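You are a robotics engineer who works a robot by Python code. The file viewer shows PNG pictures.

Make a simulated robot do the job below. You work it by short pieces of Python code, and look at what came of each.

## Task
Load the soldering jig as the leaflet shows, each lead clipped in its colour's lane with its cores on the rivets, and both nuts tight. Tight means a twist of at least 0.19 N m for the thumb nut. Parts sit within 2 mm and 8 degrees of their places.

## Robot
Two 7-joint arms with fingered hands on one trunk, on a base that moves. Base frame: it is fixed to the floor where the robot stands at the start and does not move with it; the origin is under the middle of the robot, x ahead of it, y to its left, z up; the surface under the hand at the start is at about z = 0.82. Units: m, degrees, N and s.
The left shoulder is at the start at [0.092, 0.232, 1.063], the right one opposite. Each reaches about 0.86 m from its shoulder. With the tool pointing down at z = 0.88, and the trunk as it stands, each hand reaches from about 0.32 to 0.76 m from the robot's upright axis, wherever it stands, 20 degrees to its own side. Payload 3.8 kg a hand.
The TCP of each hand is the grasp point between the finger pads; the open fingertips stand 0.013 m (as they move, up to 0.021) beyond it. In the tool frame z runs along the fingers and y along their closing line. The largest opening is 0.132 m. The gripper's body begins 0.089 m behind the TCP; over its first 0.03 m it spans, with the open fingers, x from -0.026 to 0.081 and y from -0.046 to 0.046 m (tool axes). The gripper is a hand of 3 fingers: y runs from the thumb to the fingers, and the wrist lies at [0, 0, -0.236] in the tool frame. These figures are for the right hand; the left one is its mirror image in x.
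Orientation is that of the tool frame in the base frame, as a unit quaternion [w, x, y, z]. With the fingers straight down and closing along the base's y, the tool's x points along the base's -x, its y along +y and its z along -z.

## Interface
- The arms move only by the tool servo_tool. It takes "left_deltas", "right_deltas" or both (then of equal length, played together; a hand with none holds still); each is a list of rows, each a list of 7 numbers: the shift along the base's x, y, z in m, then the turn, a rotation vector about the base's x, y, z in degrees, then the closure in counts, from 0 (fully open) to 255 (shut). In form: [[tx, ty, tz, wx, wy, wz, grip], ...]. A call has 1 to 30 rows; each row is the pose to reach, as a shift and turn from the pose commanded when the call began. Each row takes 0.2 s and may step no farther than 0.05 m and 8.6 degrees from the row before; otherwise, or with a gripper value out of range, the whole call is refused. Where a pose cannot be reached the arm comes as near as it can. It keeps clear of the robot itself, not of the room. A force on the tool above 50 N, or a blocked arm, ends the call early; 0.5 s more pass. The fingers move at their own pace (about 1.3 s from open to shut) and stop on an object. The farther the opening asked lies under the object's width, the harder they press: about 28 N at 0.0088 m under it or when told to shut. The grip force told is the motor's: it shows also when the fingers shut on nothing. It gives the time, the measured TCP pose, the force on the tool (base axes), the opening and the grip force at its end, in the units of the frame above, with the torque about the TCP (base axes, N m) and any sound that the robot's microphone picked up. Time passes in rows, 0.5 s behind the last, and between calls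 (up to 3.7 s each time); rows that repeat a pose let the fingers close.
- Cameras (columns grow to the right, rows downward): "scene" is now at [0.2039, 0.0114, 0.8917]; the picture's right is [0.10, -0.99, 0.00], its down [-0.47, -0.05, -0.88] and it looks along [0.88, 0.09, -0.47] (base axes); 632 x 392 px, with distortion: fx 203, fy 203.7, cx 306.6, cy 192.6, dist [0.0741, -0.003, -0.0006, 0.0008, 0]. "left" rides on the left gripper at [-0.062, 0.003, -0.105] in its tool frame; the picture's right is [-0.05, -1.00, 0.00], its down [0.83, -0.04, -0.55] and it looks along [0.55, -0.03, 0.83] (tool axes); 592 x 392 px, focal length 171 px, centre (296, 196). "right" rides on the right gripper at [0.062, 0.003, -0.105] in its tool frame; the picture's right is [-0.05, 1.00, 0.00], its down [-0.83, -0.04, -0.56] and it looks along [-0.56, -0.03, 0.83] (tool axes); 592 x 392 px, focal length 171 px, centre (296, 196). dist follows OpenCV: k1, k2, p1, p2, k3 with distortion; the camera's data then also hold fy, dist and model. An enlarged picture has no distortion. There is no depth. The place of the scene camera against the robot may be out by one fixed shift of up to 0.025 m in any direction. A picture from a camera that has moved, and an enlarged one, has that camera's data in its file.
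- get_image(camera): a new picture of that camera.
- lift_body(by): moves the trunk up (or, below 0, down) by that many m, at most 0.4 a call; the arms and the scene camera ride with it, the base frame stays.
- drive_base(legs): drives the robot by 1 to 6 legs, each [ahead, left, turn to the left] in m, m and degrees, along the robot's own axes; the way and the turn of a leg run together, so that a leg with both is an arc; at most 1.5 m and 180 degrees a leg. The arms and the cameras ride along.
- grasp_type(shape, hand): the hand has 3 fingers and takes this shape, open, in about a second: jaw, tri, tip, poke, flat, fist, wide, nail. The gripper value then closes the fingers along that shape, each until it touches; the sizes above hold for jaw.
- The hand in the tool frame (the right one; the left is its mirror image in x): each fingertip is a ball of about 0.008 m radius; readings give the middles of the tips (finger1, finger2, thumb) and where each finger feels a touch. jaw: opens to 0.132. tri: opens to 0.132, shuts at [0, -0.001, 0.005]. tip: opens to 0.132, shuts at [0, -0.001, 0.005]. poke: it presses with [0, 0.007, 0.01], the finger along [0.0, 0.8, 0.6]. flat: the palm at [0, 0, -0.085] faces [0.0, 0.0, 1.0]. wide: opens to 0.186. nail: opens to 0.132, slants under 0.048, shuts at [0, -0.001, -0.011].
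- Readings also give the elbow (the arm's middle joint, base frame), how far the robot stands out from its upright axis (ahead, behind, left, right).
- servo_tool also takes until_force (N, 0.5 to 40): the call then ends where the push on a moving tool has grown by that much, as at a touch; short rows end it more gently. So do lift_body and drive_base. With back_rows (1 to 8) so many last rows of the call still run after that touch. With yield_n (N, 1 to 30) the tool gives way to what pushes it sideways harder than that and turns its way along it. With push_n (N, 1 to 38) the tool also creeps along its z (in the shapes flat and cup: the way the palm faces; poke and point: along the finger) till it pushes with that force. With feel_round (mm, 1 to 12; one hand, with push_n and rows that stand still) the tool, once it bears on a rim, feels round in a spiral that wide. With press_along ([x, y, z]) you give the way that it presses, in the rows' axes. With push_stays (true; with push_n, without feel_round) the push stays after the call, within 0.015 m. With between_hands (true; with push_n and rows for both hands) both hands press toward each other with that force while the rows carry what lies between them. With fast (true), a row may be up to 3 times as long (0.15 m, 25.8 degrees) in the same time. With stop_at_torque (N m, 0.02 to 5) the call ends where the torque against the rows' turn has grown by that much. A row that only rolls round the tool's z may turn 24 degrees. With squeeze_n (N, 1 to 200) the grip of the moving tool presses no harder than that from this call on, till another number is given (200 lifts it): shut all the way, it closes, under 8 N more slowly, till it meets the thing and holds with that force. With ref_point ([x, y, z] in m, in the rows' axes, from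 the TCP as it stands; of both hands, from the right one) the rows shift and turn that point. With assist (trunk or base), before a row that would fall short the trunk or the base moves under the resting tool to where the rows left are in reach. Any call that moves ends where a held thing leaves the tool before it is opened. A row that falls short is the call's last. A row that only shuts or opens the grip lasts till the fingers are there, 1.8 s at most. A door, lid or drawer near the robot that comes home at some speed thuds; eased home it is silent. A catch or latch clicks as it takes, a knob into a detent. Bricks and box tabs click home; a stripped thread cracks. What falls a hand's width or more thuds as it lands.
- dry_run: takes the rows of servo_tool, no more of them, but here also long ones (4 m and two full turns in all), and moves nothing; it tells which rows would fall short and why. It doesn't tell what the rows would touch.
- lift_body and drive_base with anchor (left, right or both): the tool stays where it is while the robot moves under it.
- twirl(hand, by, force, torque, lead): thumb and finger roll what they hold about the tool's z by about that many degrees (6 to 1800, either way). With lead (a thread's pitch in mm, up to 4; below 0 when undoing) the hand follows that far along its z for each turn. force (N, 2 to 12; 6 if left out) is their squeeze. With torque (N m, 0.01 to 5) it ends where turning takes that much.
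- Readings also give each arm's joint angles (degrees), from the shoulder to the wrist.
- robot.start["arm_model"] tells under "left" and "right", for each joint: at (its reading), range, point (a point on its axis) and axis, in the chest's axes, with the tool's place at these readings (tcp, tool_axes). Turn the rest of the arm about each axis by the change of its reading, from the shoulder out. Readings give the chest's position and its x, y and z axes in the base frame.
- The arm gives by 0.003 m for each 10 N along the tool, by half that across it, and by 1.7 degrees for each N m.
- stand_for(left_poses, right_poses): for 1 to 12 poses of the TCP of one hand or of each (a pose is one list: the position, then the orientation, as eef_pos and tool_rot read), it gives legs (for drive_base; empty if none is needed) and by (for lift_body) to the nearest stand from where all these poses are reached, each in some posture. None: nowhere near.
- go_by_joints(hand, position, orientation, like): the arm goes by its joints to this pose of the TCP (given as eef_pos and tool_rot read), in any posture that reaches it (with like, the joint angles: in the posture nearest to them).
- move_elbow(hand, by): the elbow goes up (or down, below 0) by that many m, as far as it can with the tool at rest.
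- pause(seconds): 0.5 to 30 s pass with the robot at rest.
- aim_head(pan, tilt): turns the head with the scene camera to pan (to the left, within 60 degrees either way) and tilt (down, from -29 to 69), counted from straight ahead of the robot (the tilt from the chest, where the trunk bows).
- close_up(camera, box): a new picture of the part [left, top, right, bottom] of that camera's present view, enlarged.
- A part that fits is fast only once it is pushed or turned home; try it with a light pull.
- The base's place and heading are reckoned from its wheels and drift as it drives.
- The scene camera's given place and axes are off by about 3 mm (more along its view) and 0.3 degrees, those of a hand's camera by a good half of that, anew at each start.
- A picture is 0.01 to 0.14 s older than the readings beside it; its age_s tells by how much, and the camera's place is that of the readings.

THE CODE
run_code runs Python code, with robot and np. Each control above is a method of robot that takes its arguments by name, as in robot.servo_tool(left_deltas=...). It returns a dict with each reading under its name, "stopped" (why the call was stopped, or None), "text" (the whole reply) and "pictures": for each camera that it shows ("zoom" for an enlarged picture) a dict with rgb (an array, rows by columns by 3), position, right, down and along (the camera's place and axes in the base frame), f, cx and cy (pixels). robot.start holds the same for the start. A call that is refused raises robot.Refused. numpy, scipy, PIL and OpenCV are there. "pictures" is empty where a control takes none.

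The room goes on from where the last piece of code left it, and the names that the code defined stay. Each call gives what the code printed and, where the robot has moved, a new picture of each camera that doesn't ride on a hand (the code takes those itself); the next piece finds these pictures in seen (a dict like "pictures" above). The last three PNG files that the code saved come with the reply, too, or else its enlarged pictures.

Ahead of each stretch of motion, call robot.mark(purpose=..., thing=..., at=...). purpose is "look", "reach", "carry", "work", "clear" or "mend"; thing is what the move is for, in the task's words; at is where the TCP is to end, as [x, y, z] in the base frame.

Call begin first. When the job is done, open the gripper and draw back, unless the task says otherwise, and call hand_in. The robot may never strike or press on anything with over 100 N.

Request:
begin()

```text
The code runs in /workdir/runs/start0.
time_s: 0.0
left_eef_pos: [0.4398, 0.0153, 1.0598]
left_tool_rot: [0.0, -0.001, 1.0, -0.001]
left_force: [-0.2, -0.3, 0.2]
left_moment: [0.0, -0.02, 0.02]
left_grip_width: 0.132
left_grasp_force: 0.2
left_shape: jaw
left_fingertips: [[-0.0124, 0.0743, 0.0043], [0.012, 0.0729, 0.0045], [-0.0007, -0.0751, 0.0043]]
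left_joint angles: [139.3, 46.6, -66.7, 92.7, -64.3, 106.1, -6.9]
left_elbow: [0.3809, 0.2946, 1.203]
right_eef_pos: [0.3334, -0.2861, 1.1284]
right_tool_rot: [-0.001, 0.0, 1.0, -0.001]
right_force: [0.0, 0.4, -0.1]
right_moment: [0.01, 0.03, 0.0]
right_grip_width: 0.1319
right_grasp_force: 0.1
right_shape: jaw
right_fingertips: [[0.012, 0.0741, 0.0046], [-0.0116, 0.0736, 0.0046], [-0.0007, -0.0754, 0.0035]]
right_joint angles: [39.7, 136.2, 25.5, 106.8, -35.9, 103.3, 131.6]
right_elbow: [0.1094, -0.462, 1.2695]
trunk travel left (down, up): [-0.35, 0.132]
robot x, y, heading: [-0.003, -0.001, -0.0]
stands out: [0.527, 0.28, 0.357, 0.542]
chest position: [0.047, -0.0002, 1.0498]
chest axes: [[0.874, 0.0, -0.4859], [0.0, 1.0, 0.0], [0.4859, 0.0, 0.874]]
head pan, tilt: [5.8, 28.2]
at 0 s; pictures: scene
```

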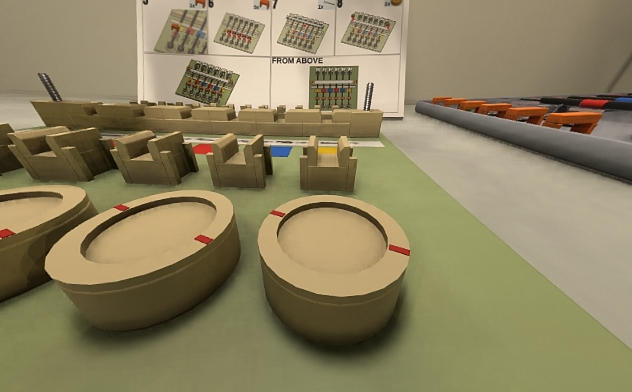

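```python
from PIL import Image
import json
print({k:v for k,v in robot.start.items() if k not in ('pictures','text')})
def save(p,name,scale=1):
    im=Image.fromarray(np.asarray(p['rgb']).astype('uint8'))
    if scale!=1: im=im.resize((int(im.width*scale),int(im.height*scale)),Image.LANCZOS)
    im.save(name)
def cam(p): return {k:(np.round(v,4).tolist() if not isinstance(v,str) else v) for k,v in p.items() if k!='rgb'}
for c in ('left','right'):
    r=robot.get_image(camera=c)
    p=r['pictures'][c]; save(p,c+'.png',2); print(c,cam(p))
print(cam(robot.start['pictures']['scene']))
```

```text
{'stopped': None, 'time_s': 0.0, 'left_eef_pos': [0.4398, 0.0153, 1.0598], 'left_tool_rot': [0.0, -0.001, 1.0, -0.001], 'left_force': [-0.2, -0.3, 0.2], 'left_moment': [0.0, -0.02, 0.02], 'left_grip_width': 0.132, 'left_grasp_force': 0.2, 'left_shape': 'jaw', 'left_fingertips': [[-0.0124, 0.0743, 0.0043], [0.012, 0.0729, 0.0045], [-0.0007, -0.0751, 0.0043]], 'left_joint angles': [139.3, 46.6, -66.7, 92.7, -64.3, 106.1, -6.9], 'left_elbow': [0.3809, 0.2946, 1.203], 'right_eef_pos': [0.3334, -0.2861, 1.1284], 'right_tool_rot': [-0.001, 0.0, 1.0, -0.001], 'right_force': [0.0, 0.4, -0.1], 'right_moment': [0.01, 0.03, 0.0], 'right_grip_width': 0.1319, 'right_grasp_force': 0.1, 'right_shape': 'jaw', 'right_fingertips': [[0.012, 0.0741, 0.0046], [-0.0116, 0.0736, 0.0046], [-0.0007, -0.0754, 0.0035]], 'right_joint angles': [39.7, 136.2, 25.5, 106.8, -35.9, 103.3, 131.6], 'right_elbow': [0.1094, -0.462, 1.2695], 'trunk travel left (down, up)': [-0.35, 0.132], 'robot x, y, heading': [-0.003, -0.001, -0.0], 'stands out': [0.527, 0.28, 0.357, 0.542], 'chest position': [0.047, -0.0002, 1.0498], 'chest axes': [[0.874, 0.0, -0.4859], [0.0, 1.0, 0.0], [0.4859, 0.0, 0.874]], 'head pan, tilt': [5.8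, 28.2], 'arm_model': {'left': {'at': [139.34, 46.59, -66.72, 92.73, -64.33, 106.05, -6.87], 'range': [[-66.0, 170.0], [-23.0, 147.0], [-147.0, 147.0], [2.0, 144.0], [-164.0, 164.0], [-115.0, 115.0], [-172.0, 172.0]], 'point': [[0.02, 0.1739, 0.0], [0.0333, 0.2323, 0.0343], [0.0882, 0.2588, 0.1094], [0.2161, 0.2927, 0.2945], [0.2297, 0.2086, 0.3464], [0.2231, 0.0156, 0.4069], [0.2498, 0.0156, 0.3589]], 'axis': [[0.0, -0.9553, -0.2955], [-0.7586, -0.1926, 0.6225], [-0.5677, -0.2737, -0.7764], [0.8232, -0.1956, -0.5329], [0.033, 0.9537, -0.299], [0.8674, 0.1213, 0.4826], [-0.4863, 0.0009, 0.8738]], 'slides': [False, False, False, False, False, False, False], 'tcp': [0.338, 0.0154, 0.2004], 'tool_axes': [[-0.8738, -0.0017, -0.4863], [-0.001, 1.0, -0.0016], [0.4863, -0.0009, -0.8738]]}, 'right': {'at': [39.72, 136.25, 25.48, 106.77, -35.88, 103.33, 131.56], 'range': [[-66.0, 170.0], [-23.0, 147.0], [-147.0, 147.0], [2.0, 144.0], [-164.0, 164.0], [-115.0, 115.0], [-172.0, 172.0]], 'point': [[0.02, -0.1739, 0.0], [0.033, -0.2415, 0.0045], [0.003, -0.3116, 0.064], [-0.0536, -0.4617, 0.2255], [-0.0086, -0.4169, 0.3024], [0.0975, -0.2863, 0.4148], [0.1242, -0.2863, 0.3668]], 'axis': [[0.0, -0.9553, 0.2955], [-0.7691, -0.1889, -0.6105], [-0.3104, -0.7247, 0.6152], [-0.8352, 0.517, 0.1875], [0.5242, 0.6453, 0.5556], [-0.5792, 0.7485, -0.3228], [0.4865, -0.0003, -0.8737]], 'slides': [False, False, False, False, False, False, False], 'tcp': [0.2125, -0.2863, 0.2083], 'tool_axes': [[-0.8737, 0.0004, -0.4865], [0.0005, 1.0, -0.0001], [0.4865, -0.0003, -0.8737]]}}}
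left {'position': [0.5008, 0.0186, 1.1657], 'right': [0.0532, -0.9986, 0.0017], 'down': [-0.8307, -0.0433, 0.5551], 'along': [-0.5543, -0.0309, -0.8318], 'f': 171.0, 'cx': 296.0, 'cy': 196.0, 'age_s': 0.034}
right {'position': [0.2708, -0.2831, 1.234], 'right': [0.0512, 0.9987, 0.0001], 'down': [0.8304, -0.0426, 0.5556], 'along': [0.5548, -0.0283, -0.8315], 'f': 171.0, 'cx': 296.0, 'cy': 196.0, 'age_s': 0.031}
{'position': [0.2039, 0.0114, 0.8917], 'right': [0.1004, -0.9949, 0.0], 'down': [-0.4705, -0.0475, -0.8811], 'along': [0.8767, 0.0884, -0.4729], 'f': 203.0, 'cx': 306.6, 'cy': 192.6, 'fy': 203.7, 'dist': [0.0741, -0.003, -0.0006, 0.0008, 0.0], 'model': 'radial', 'age_s': 0.047}
at 0 s; pictures: left.png, right.png
```

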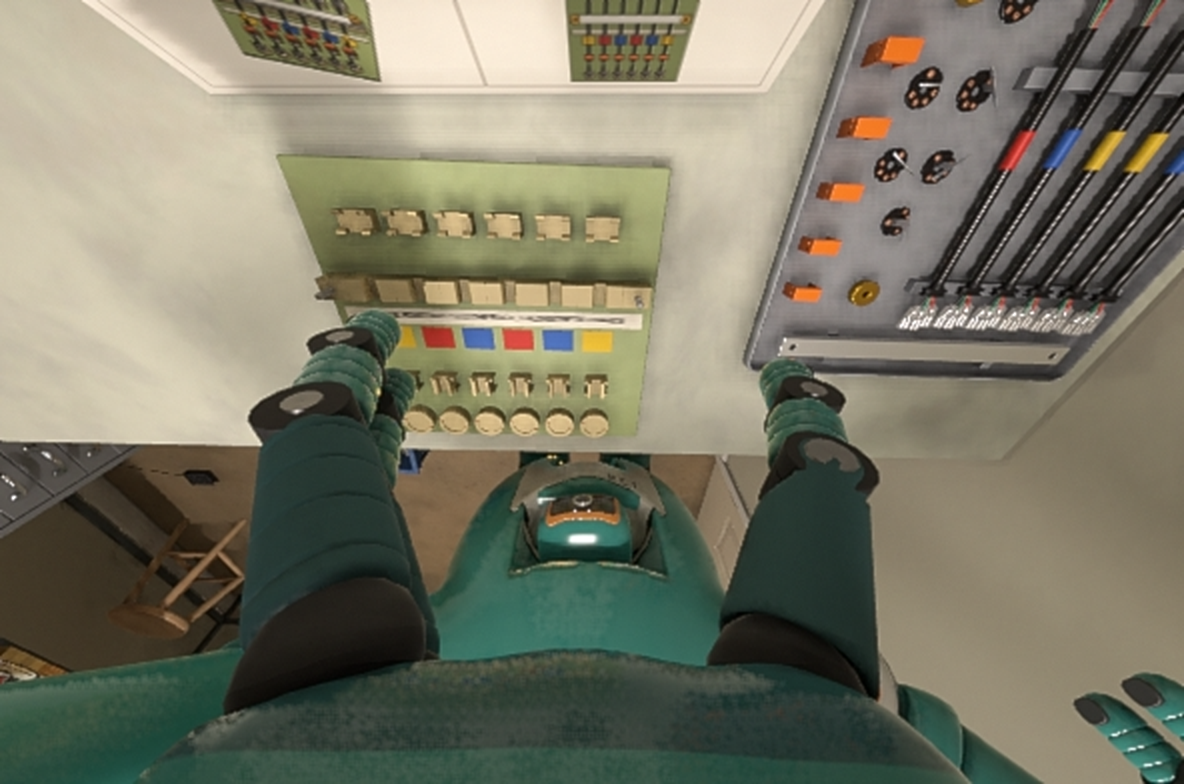

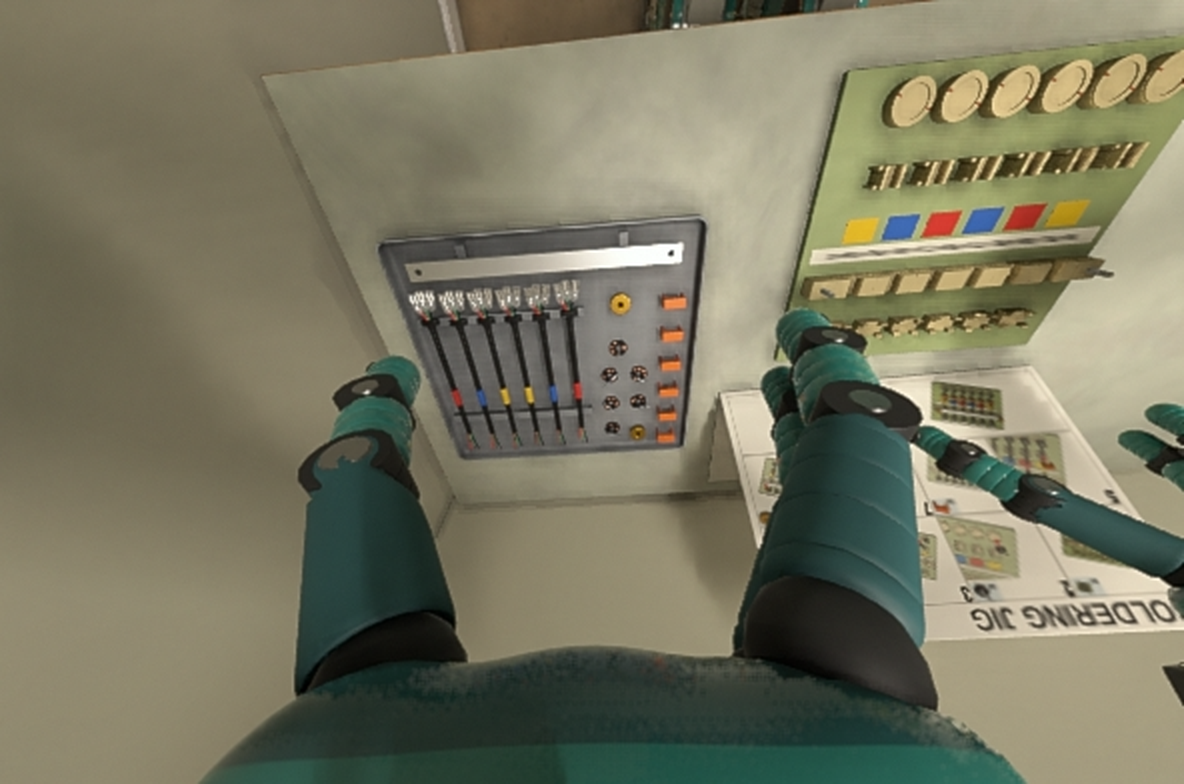

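```python
robot.mark(purpose="look", thing="leaflet", at=[0.4398,0.0153,1.0598])
r=robot.aim_head(pan=12,tilt=-8)
print(r['text'])
p=robot.get_image(camera='scene')['pictures']['scene']; save(p,'scene.png',2); print(cam(p))
```

```text
time_s: 1.3
left_eef_pos: [0.4398, 0.0153, 1.0598]
left_tool_rot: [0.0, -0.001, 1.0, -0.001]
left_force: [0.0, 0.5, -0.8]
left_moment: [0.0, -0.01, 0.04]
left_grip_width: 0.132
left_grasp_force: 0.0
left_shape: jaw
left_fingertips: [[-0.0124, 0.0743, 0.0043], [0.012, 0.0729, 0.0045], [-0.0007, -0.0751, 0.0043]]
left_joint angles: [139.3, 46.6, -66.7, 92.7, -64.3, 106.0, -6.9]
left_elbow: [0.3809, 0.2946, 1.203]
right_eef_pos: [0.3334, -0.2861, 1.1284]
right_tool_rot: [-0.001, 0.0, 1.0, -0.001]
right_force: [0.0, 0.0, -0.4]
right_moment: [-0.02, 0.04, 0.0]
right_grip_width: 0.1319
right_grasp_force: 0.0
right_shape: jaw
right_fingertips: [[0.012, 0.0741, 0.0046], [-0.0116, 0.0736, 0.0046], [-0.0007, -0.0754, 0.0035]]
right_joint angles: [39.7, 136.2, 25.5, 106.8, -35.9, 103.3, 131.6]
right_elbow: [0.1094, -0.462, 1.2695]
trunk travel left (down, up): [-0.35, 0.132]
robot x, y, heading: [-0.003, -0.001, -0.0]
stands out: [0.527, 0.28, 0.357, 0.542]
chest position: [0.047, -0.0002, 1.0498]
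chest axes: [[0.874, 0.0, -0.4859], [0.0, 1.0, 0.0], [0.4859, 0.0, 0.874]]
head pan, tilt: [12.1, 0.1]
cut short: leg 1
{'position': [0.2038, 0.0241, 0.9489], 'right': [0.2093, -0.9778, 0.0], 'down': [-0.001, -0.0002, -1.0], 'along': [0.9778, 0.2093, -0.001], 'f': 203.0, 'cx': 306.6, 'cy': 192.6, 'fy': 203.7, 'dist': [0.0741, -0.003, -0.0006, 0.0008, 0.0], 'model': 'radial', 'age_s': 0.043}
at 1 s; pictures: scene, scene.png
```

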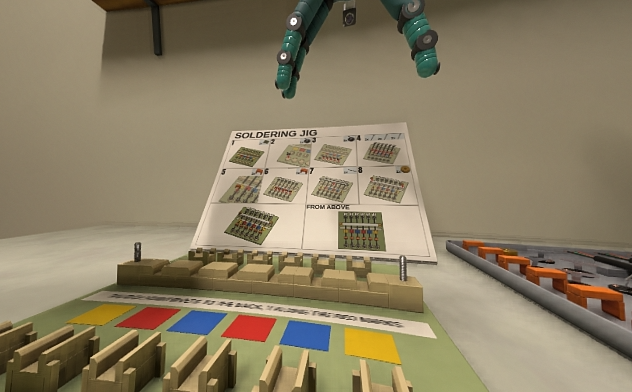

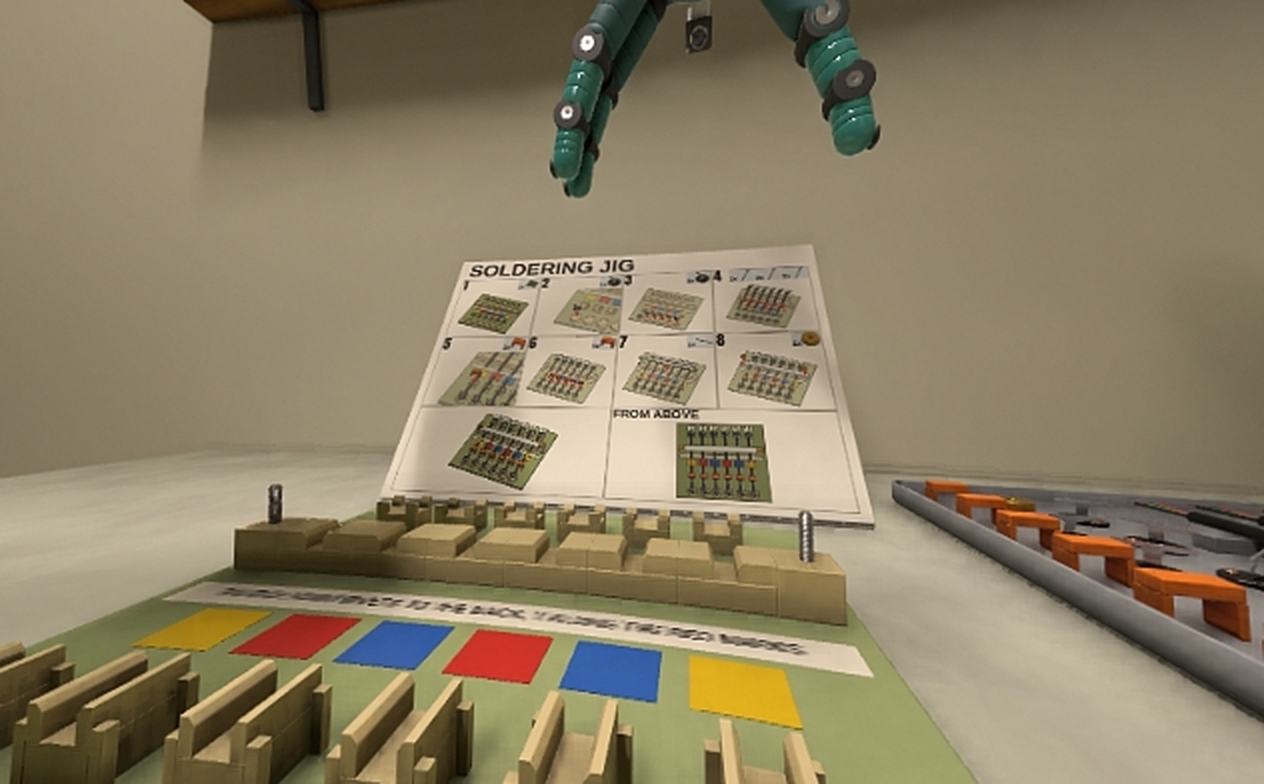

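```python
def zoom(camera,box,name=None,scale=1):
    r=robot.close_up(camera=camera,box=[int(round(b)) for b in box])
    p=r['pictures']['zoom']
    if name: save(p,name,scale)
    return p
p=zoom('scene',[215,120,320,205],'z1.png',2); print(p['rgb'].shape,cam(p))
p=zoom('scene',[310,120,415,205],'z2.png',2)
p=zoom('scene',[210,195,410,260],'z3.png',2)
```

```text
(389, 632, 3) {'position': [0.2038, 0.0241, 0.9489], 'right': [0.2093, -0.9778, 0.0], 'down': [-0.001, -0.0002, -1.0], 'along': [0.9778, 0.2093, -0.001], 'f': 941.7, 'cx': 494.4, 'cy': 332.1, 'age_s': 0.043}
at 1 s; pictures: z1.png, z2.png, z3.png
```

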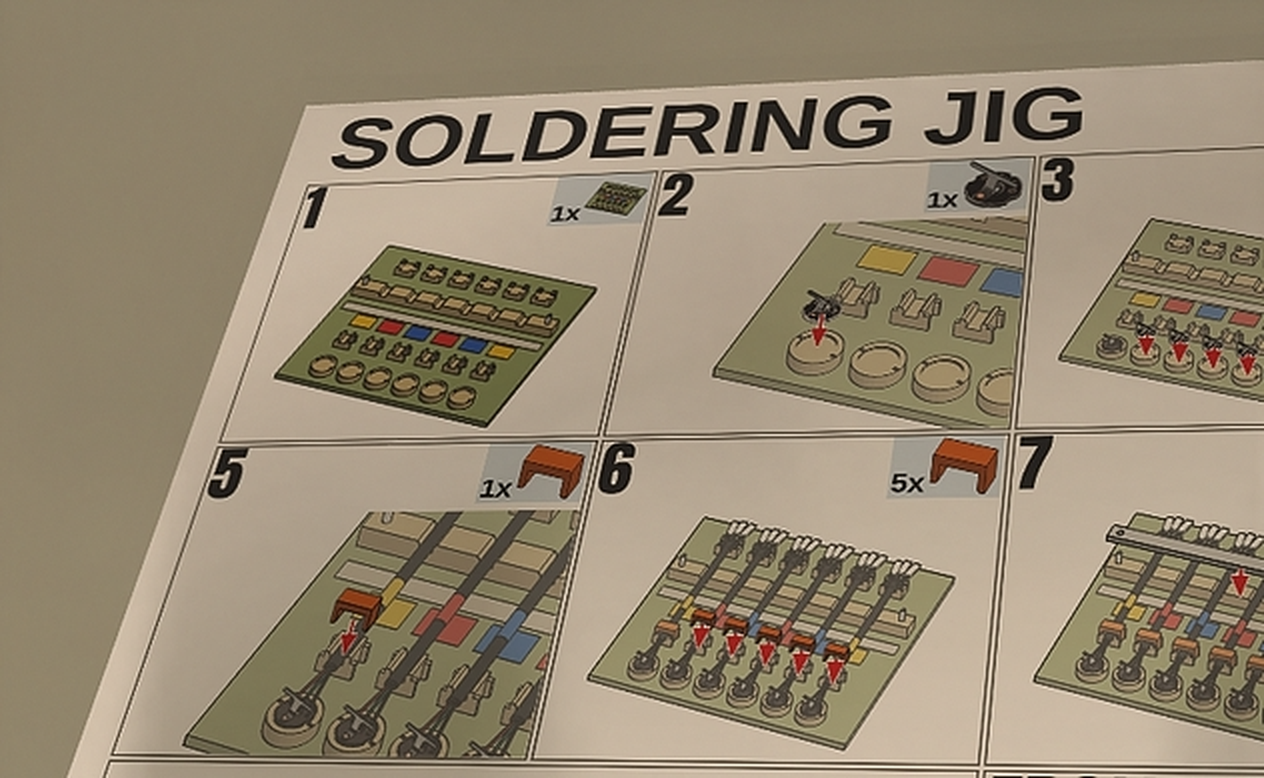

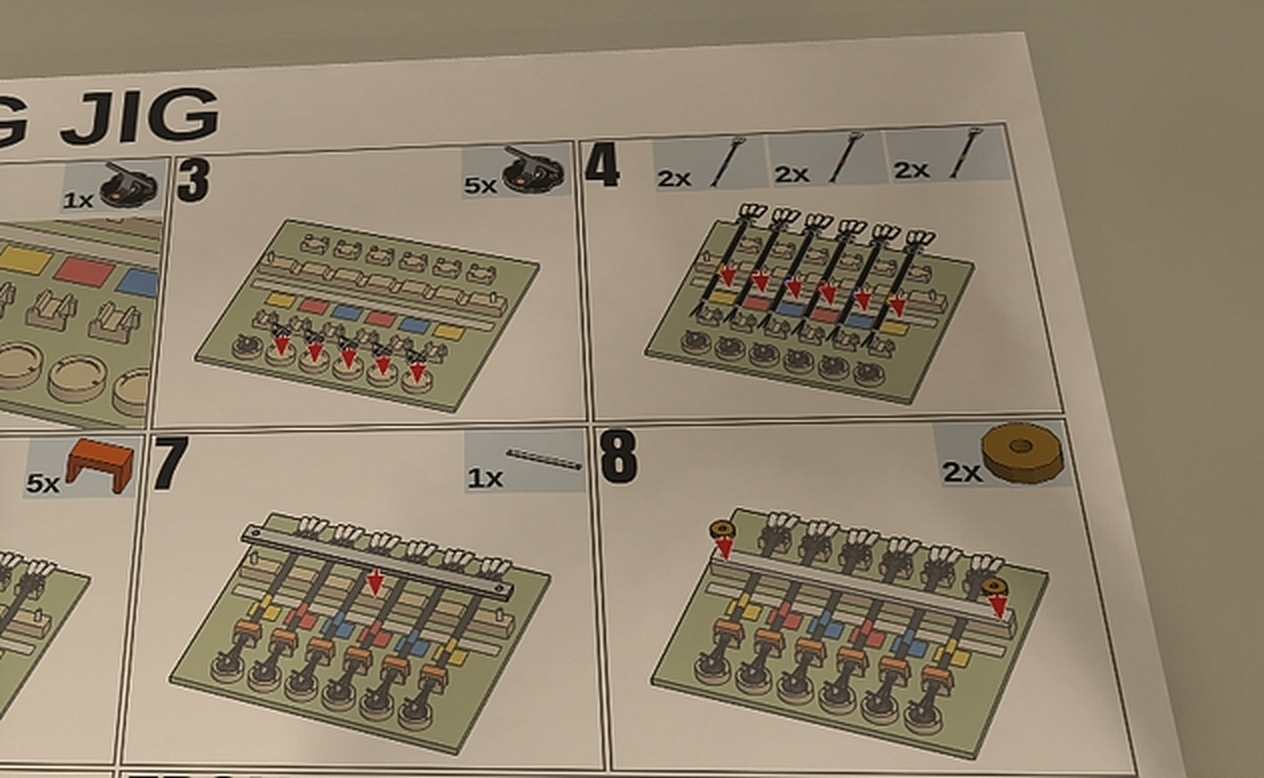

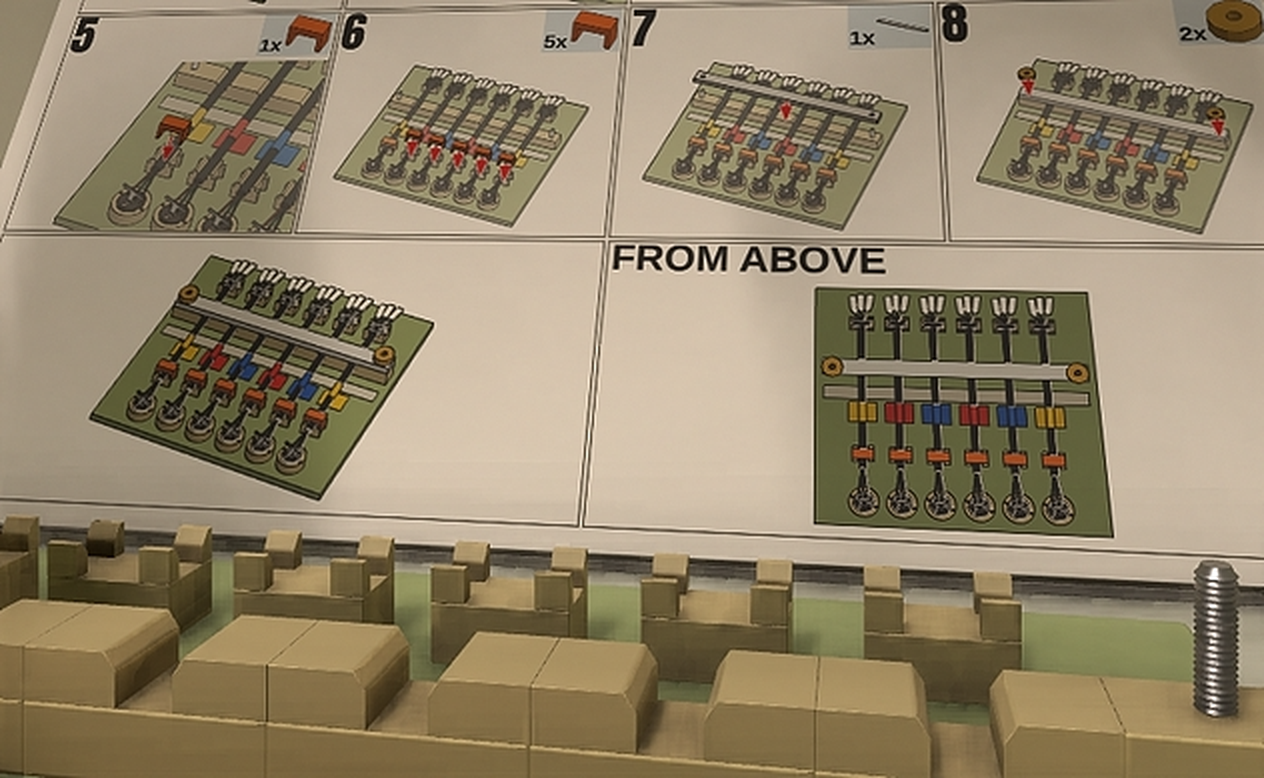

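```python
p=zoom('scene',[270,136,314,170],'z1.png',2)
p=zoom('scene',[330,205,395,255],'z2.png',2)
p=zoom('scene',[75,280,440,345],'z3.png',2)
```

```text
at 1 s; pictures: z1.png, z2.png, z3.png
```

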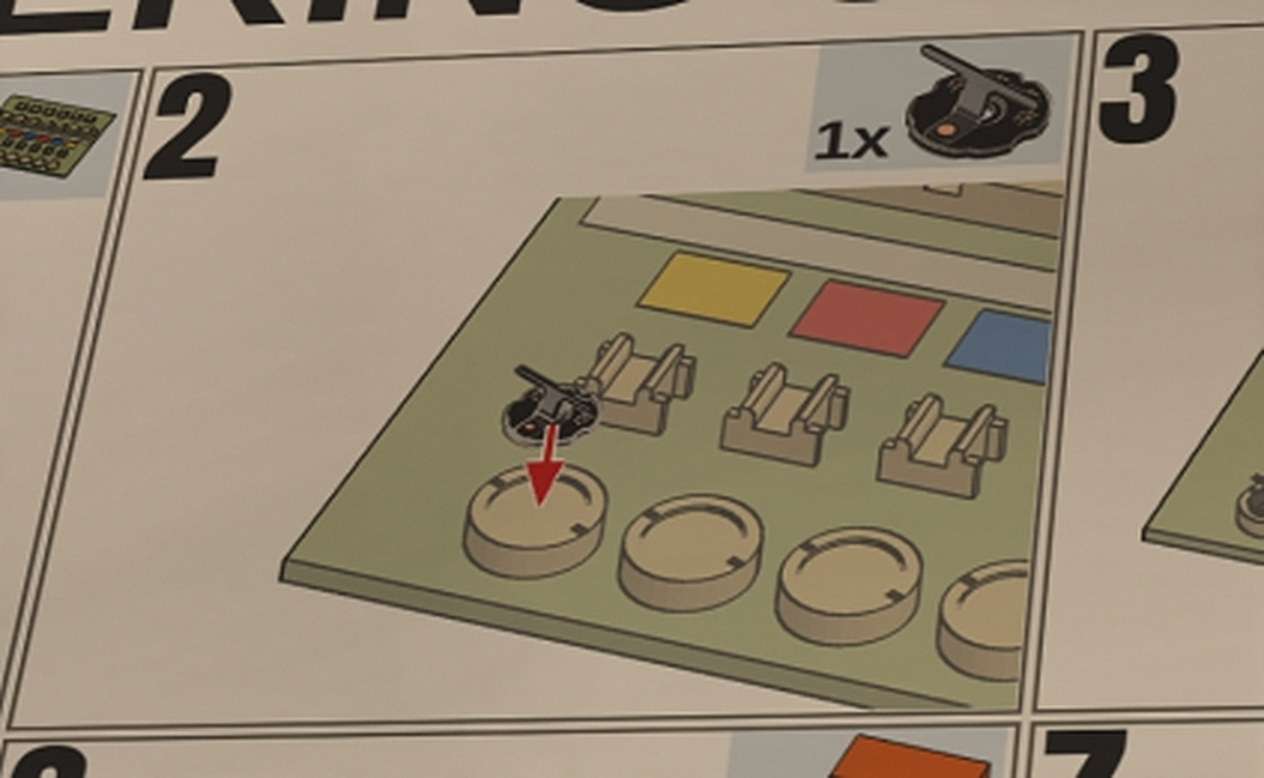

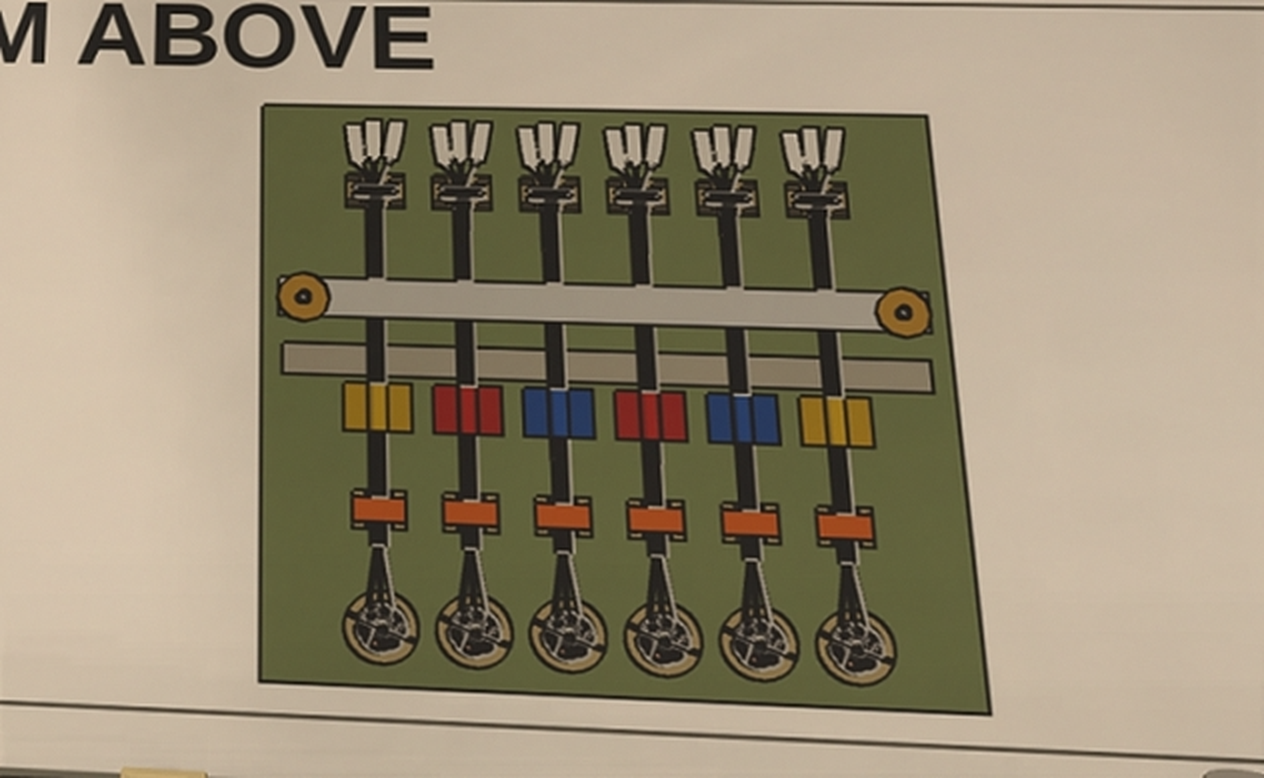

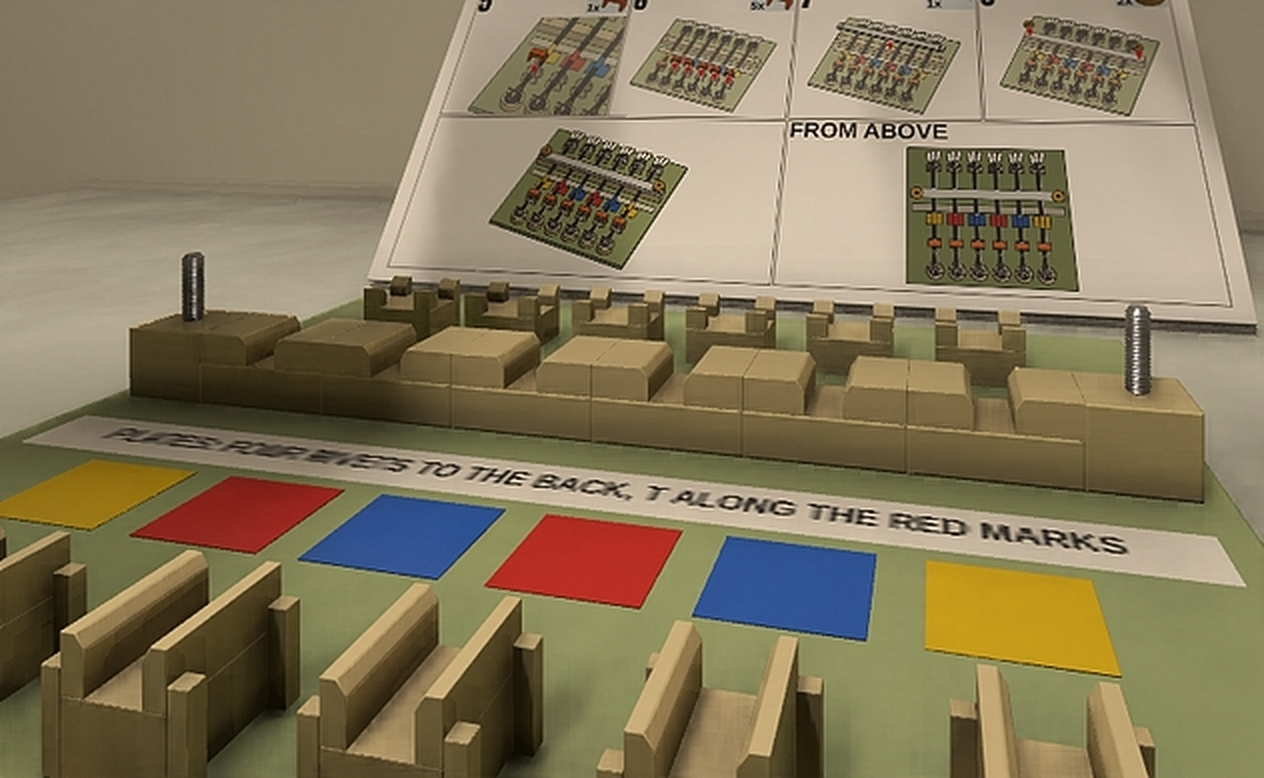

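```python
p=zoom('left',[135,70,345,225],'z1.png',2); print(p['rgb'].shape,cam(p))
p=zoom('right',[185,100,360,235],'z2.png',2); print(p['rgb'].shape,cam(p))
p=zoom('left',[370,0,592,195],'z3.png',2); print(p['rgb'].shape,cam(p))
```

```text
(392, 592, 3) {'position': [0.5008, 0.0186, 1.1658], 'right': [0.0532, -0.9986, 0.0018], 'down': [-0.8307, -0.0433, 0.5551], 'along': [-0.5542, -0.0309, -0.8318], 'f': 432.5, 'cx': 437.6, 'cy': 318.7, 'age_s': 0.03}
(392, 592, 3) {'position': [0.2708, -0.2831, 1.234], 'right': [0.0512, 0.9987, 0.0001], 'down': [0.8304, -0.0426, 0.5556], 'along': [0.5548, -0.0284, -0.8315], 'f': 496.5, 'cx': 364.2, 'cy': 278.8, 'age_s': 0.027}
(392, 592, 3) {'position': [0.5008, 0.0186, 1.1658], 'right': [0.0532, -0.9986, 0.0018], 'down': [-0.8307, -0.0433, 0.5551], 'along': [-0.5542, -0.0309, -0.8318], 'f': 343.8, 'cx': -3.0, 'cy': 394.0, 'age_s': 0.03}
at 1 s; pictures: z1.png, z2.png, z3.png
```

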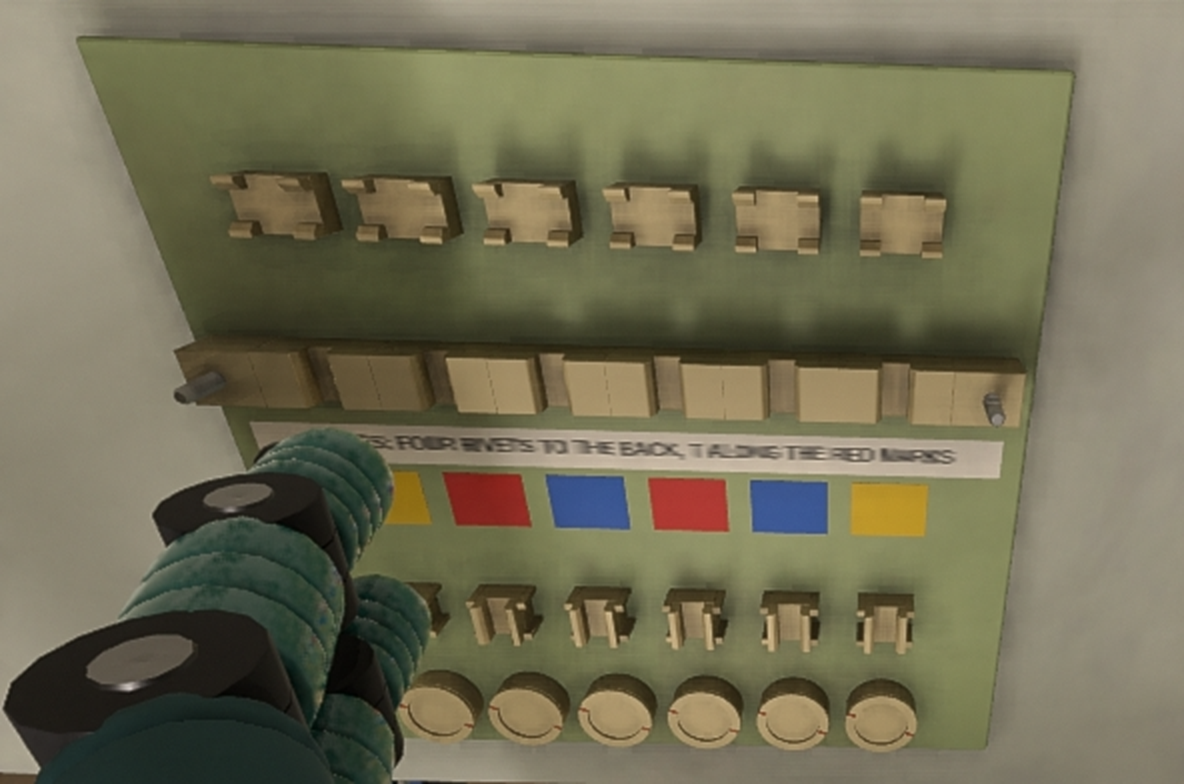

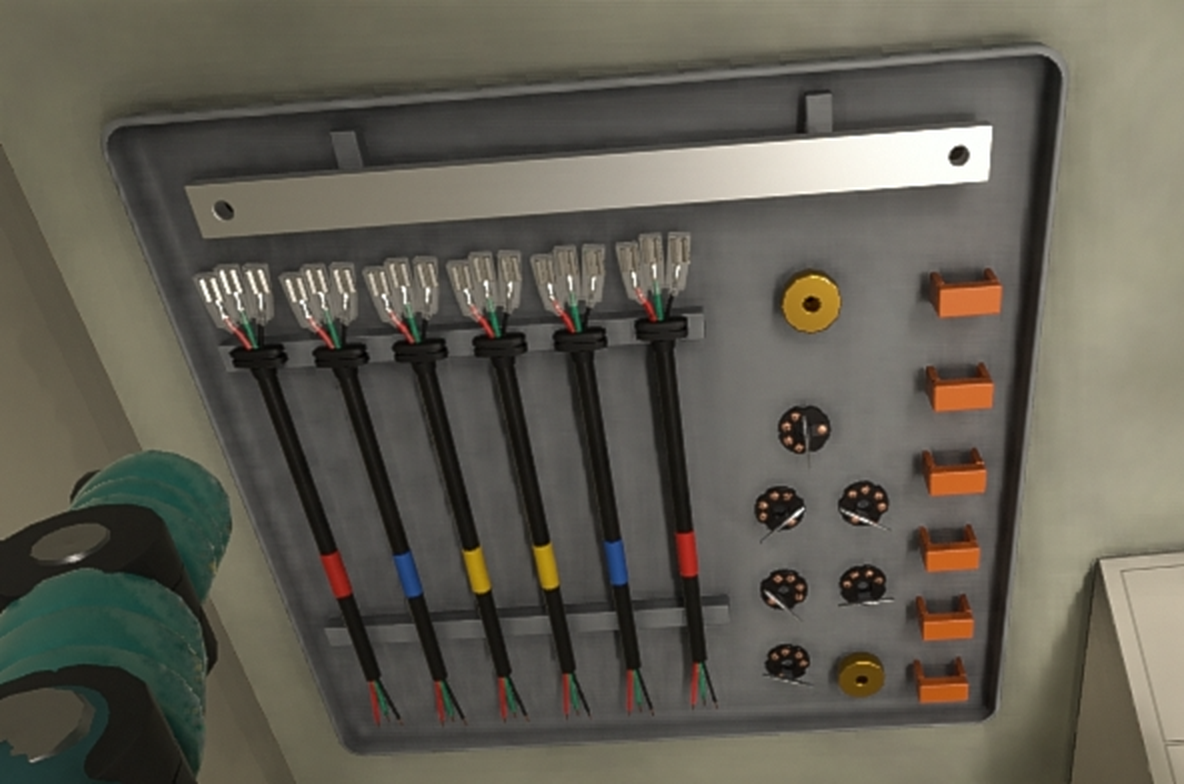

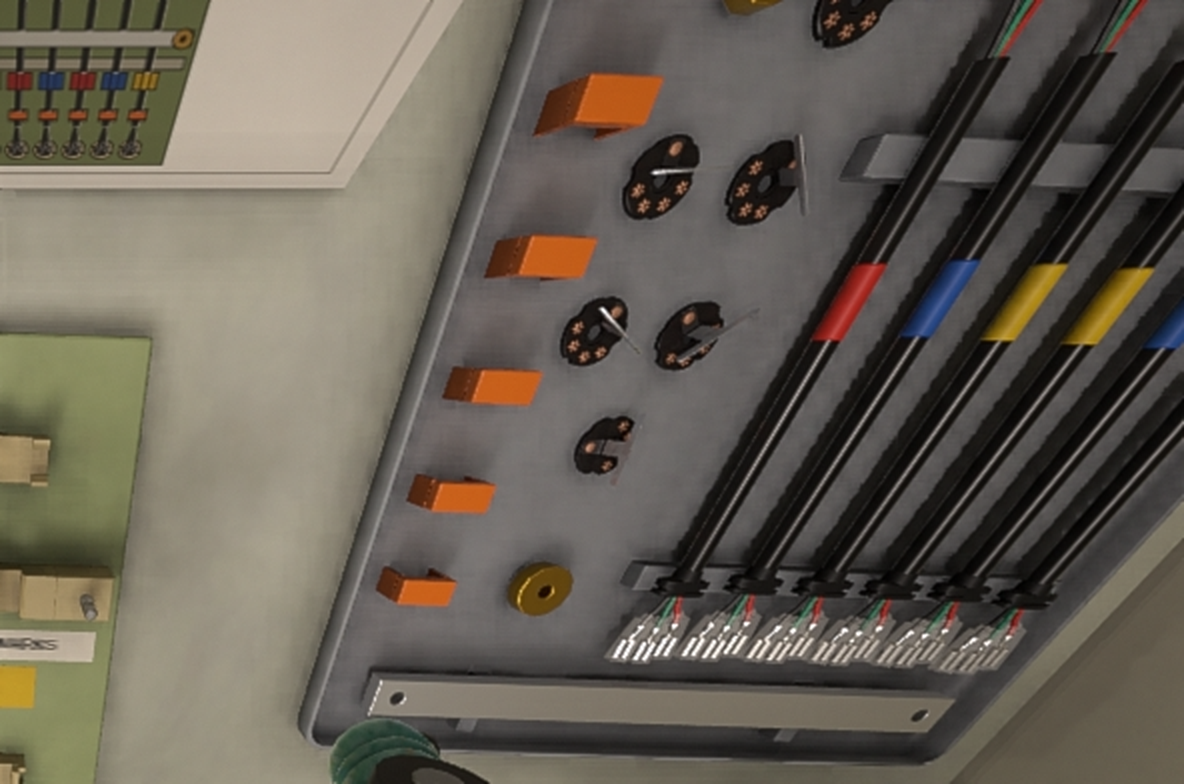

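```python
import cv2, pickle, os
from scipy.spatial.transform import Rotation as Rot
from scipy.optimize import least_squares
from PIL import ImageDraw
def axes(p): return np.array([p['right'],p['down'],p['along']],float)
def proj(p,P):
    P=np.asarray(P,float); q=(P-np.asarray(p['position']))@axes(p).T
    x=q[...,0]/q[...,2]; y=q[...,1]/q[...,2]
    if 'dist' in p and p['dist'] is not None:
        k1,k2,p1,p2,k3=p['dist']; r2=x*x+y*y; k=1+k1*r2+k2*r2**2+k3*r2**3
        x,y=x*k+2*p1*x*y+p2*(r2+2*x*x), y*k+p1*(r2+2*y*y)+2*p2*x*y
    return np.stack([p['f']*x+p['cx'],p.get('fy',p['f'])*y+p['cy']],-1)
def ray(p,u,v):
    x=(u-p['cx'])/p['f']; y=(v-p['cy'])/p.get('fy',p['f'])
    if 'dist' in p and p['dist'] is not None:
        x,y=cv2.undistortPoints(np.array([[[x,y]]],float),np.eye(3),np.array(p['dist'],float))[0,0]
    d=np.array([x,y,1.])@axes(p); return d/np.linalg.norm(d)
def onz(p,u,v,z):
    d=ray(p,u,v); o=np.asarray(p['position']); return o+d*(z-o[2])/d[2]
def tri(obs):
    A=np.zeros((3,3));b=np.zeros(3)
    for p,u,v in obs:
        d=ray(p,u,v);M=np.eye(3)-np.outer(d,d);A+=M;b+=M@np.asarray(p['position'])
    X=np.linalg.solve(A,b)
    return X,[np.linalg.norm(np.cross(X-np.asarray(p['position']),ray(p,u,v))) for p,u,v in obs]
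def tiles(camera,box,w=98,h=65):
    l,t,r,b=box; out=[]
    nx=max(1,int(np.ceil((r-l)/(w-4)))); ny=max(1,int(np.ceil((b-t)/(h-4))))
    xs=np.linspace(l,r-w,nx) if nx>1 else [(l+r-w)/2]; ys=np.linspace(t,b-h,ny) if ny>1 else [(t+b-h)/2]
    W,H=(632,392) if camera=='scene' else (592,392)
    for y in ys:
        for x in xs:
            x=min(max(x,0),W-w); y=min(max(y,0),H-h)
            out.append(zoom(camera,[x,y,x+w,y+h]))
    return out
def ortho(ps,xr,yr,z,res=0.00025,name=None,grid=0.01):
    # picture up = +x, picture right = -y
    if isinstance(ps,dict): ps=[ps]
    xs=np.arange(xr[1],xr[0],-res); ys=np.arange(yr[1],yr[0],-res)
    X,Y=np.meshgrid(xs,ys,indexing='ij'); P=np.stack([X,Y,np.full_like(X,z)],-1)
    out=np.zeros(X.shape+(3,),np.uint8); best=np.full(X.shape,-1e9)
    for p in ps:
        uv=proj(p,P).astype(np.float32); h,w=p['rgb'].shape[:2]
        m=np.minimum(np.minimum(uv[...,0],w-1-uv[...,0]),np.minimum(uv[...,1],h-1-uv[...,1]))
        m[((P-np.asarray(p['position']))@np.asarray(p['along']))<=0]=-1
        im=cv2.remap(np.asarray(p['rgb']).astype(np.uint8),uv[...,0]-PIXOFF,uv[...,1]-PIXOFF,cv2.INTER_CUBIC)
        s=(m>0)&(m>best); out[s]=im[s]; best[s]=m[s]
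    if name:
        im=Image.fromarray(out); d=ImageDraw.Draw(im)
        if grid:
            for x in np.arange(np.ceil(xr[0]/grid)*grid,xr[1],grid):
                v=(xr[1]-x)/res; d.line([0,v,8,v],fill=(0,255,255)); d.text((10,v-5),'%.3f'%x,fill=(0,255,255))
                for y in np.arange(np.ceil(yr[0]/grid)*grid,yr[1],grid):
                    u=(yr[1]-y)/res; d.point([(u,v),(u+1,v),(u-1,v),(u,v+1),(u,v-1)],fill=(0,255,255))
            for i,y in enumerate(np.arange(np.ceil(yr[0]/grid)*grid,yr[1],grid)):
                u=(yr[1]-y)/res; d.line([u,0,u,8],fill=(0,255,255)); d.text((u-15,10+10*(i%2)),'%.3f'%y,fill=(0,255,255))
        im.save(name)
    return out
PIXOFF=0.5
L0jig=tiles('left',[135,70,345,225]); L0tray=tiles('left',[370,0,592,195])
R0tray=tiles('right',[185,100,360,235]); R0jig=tiles('right',[385,15,592,185])
print(len(L0jig),cam(L0jig[0]))
_=ortho(L0jig,(0.2,0.52),(-0.06,0.28),0.825,0.0003,'o1.png')
_=ortho(R0jig,(0.2,0.52),(-0.06,0.28),0.825,0.0003,'o2.png')
_=ortho(R0tray,(0.3,0.72),(-0.52,-0.12),0.825,0.0004,'o3.png')
```

```text
9 {'position': [0.5008, 0.0186, 1.1658], 'right': [0.0532, -0.9986, 0.0018], 'down': [-0.8307, -0.0433, 0.5551], 'along': [-0.5542, -0.0309, -0.8318], 'f': 1031.3, 'cx': 971.4, 'cy': 759.9, 'age_s': 0.03}
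at 1 s; pictures: o1.png, o2.png, o3.png
```

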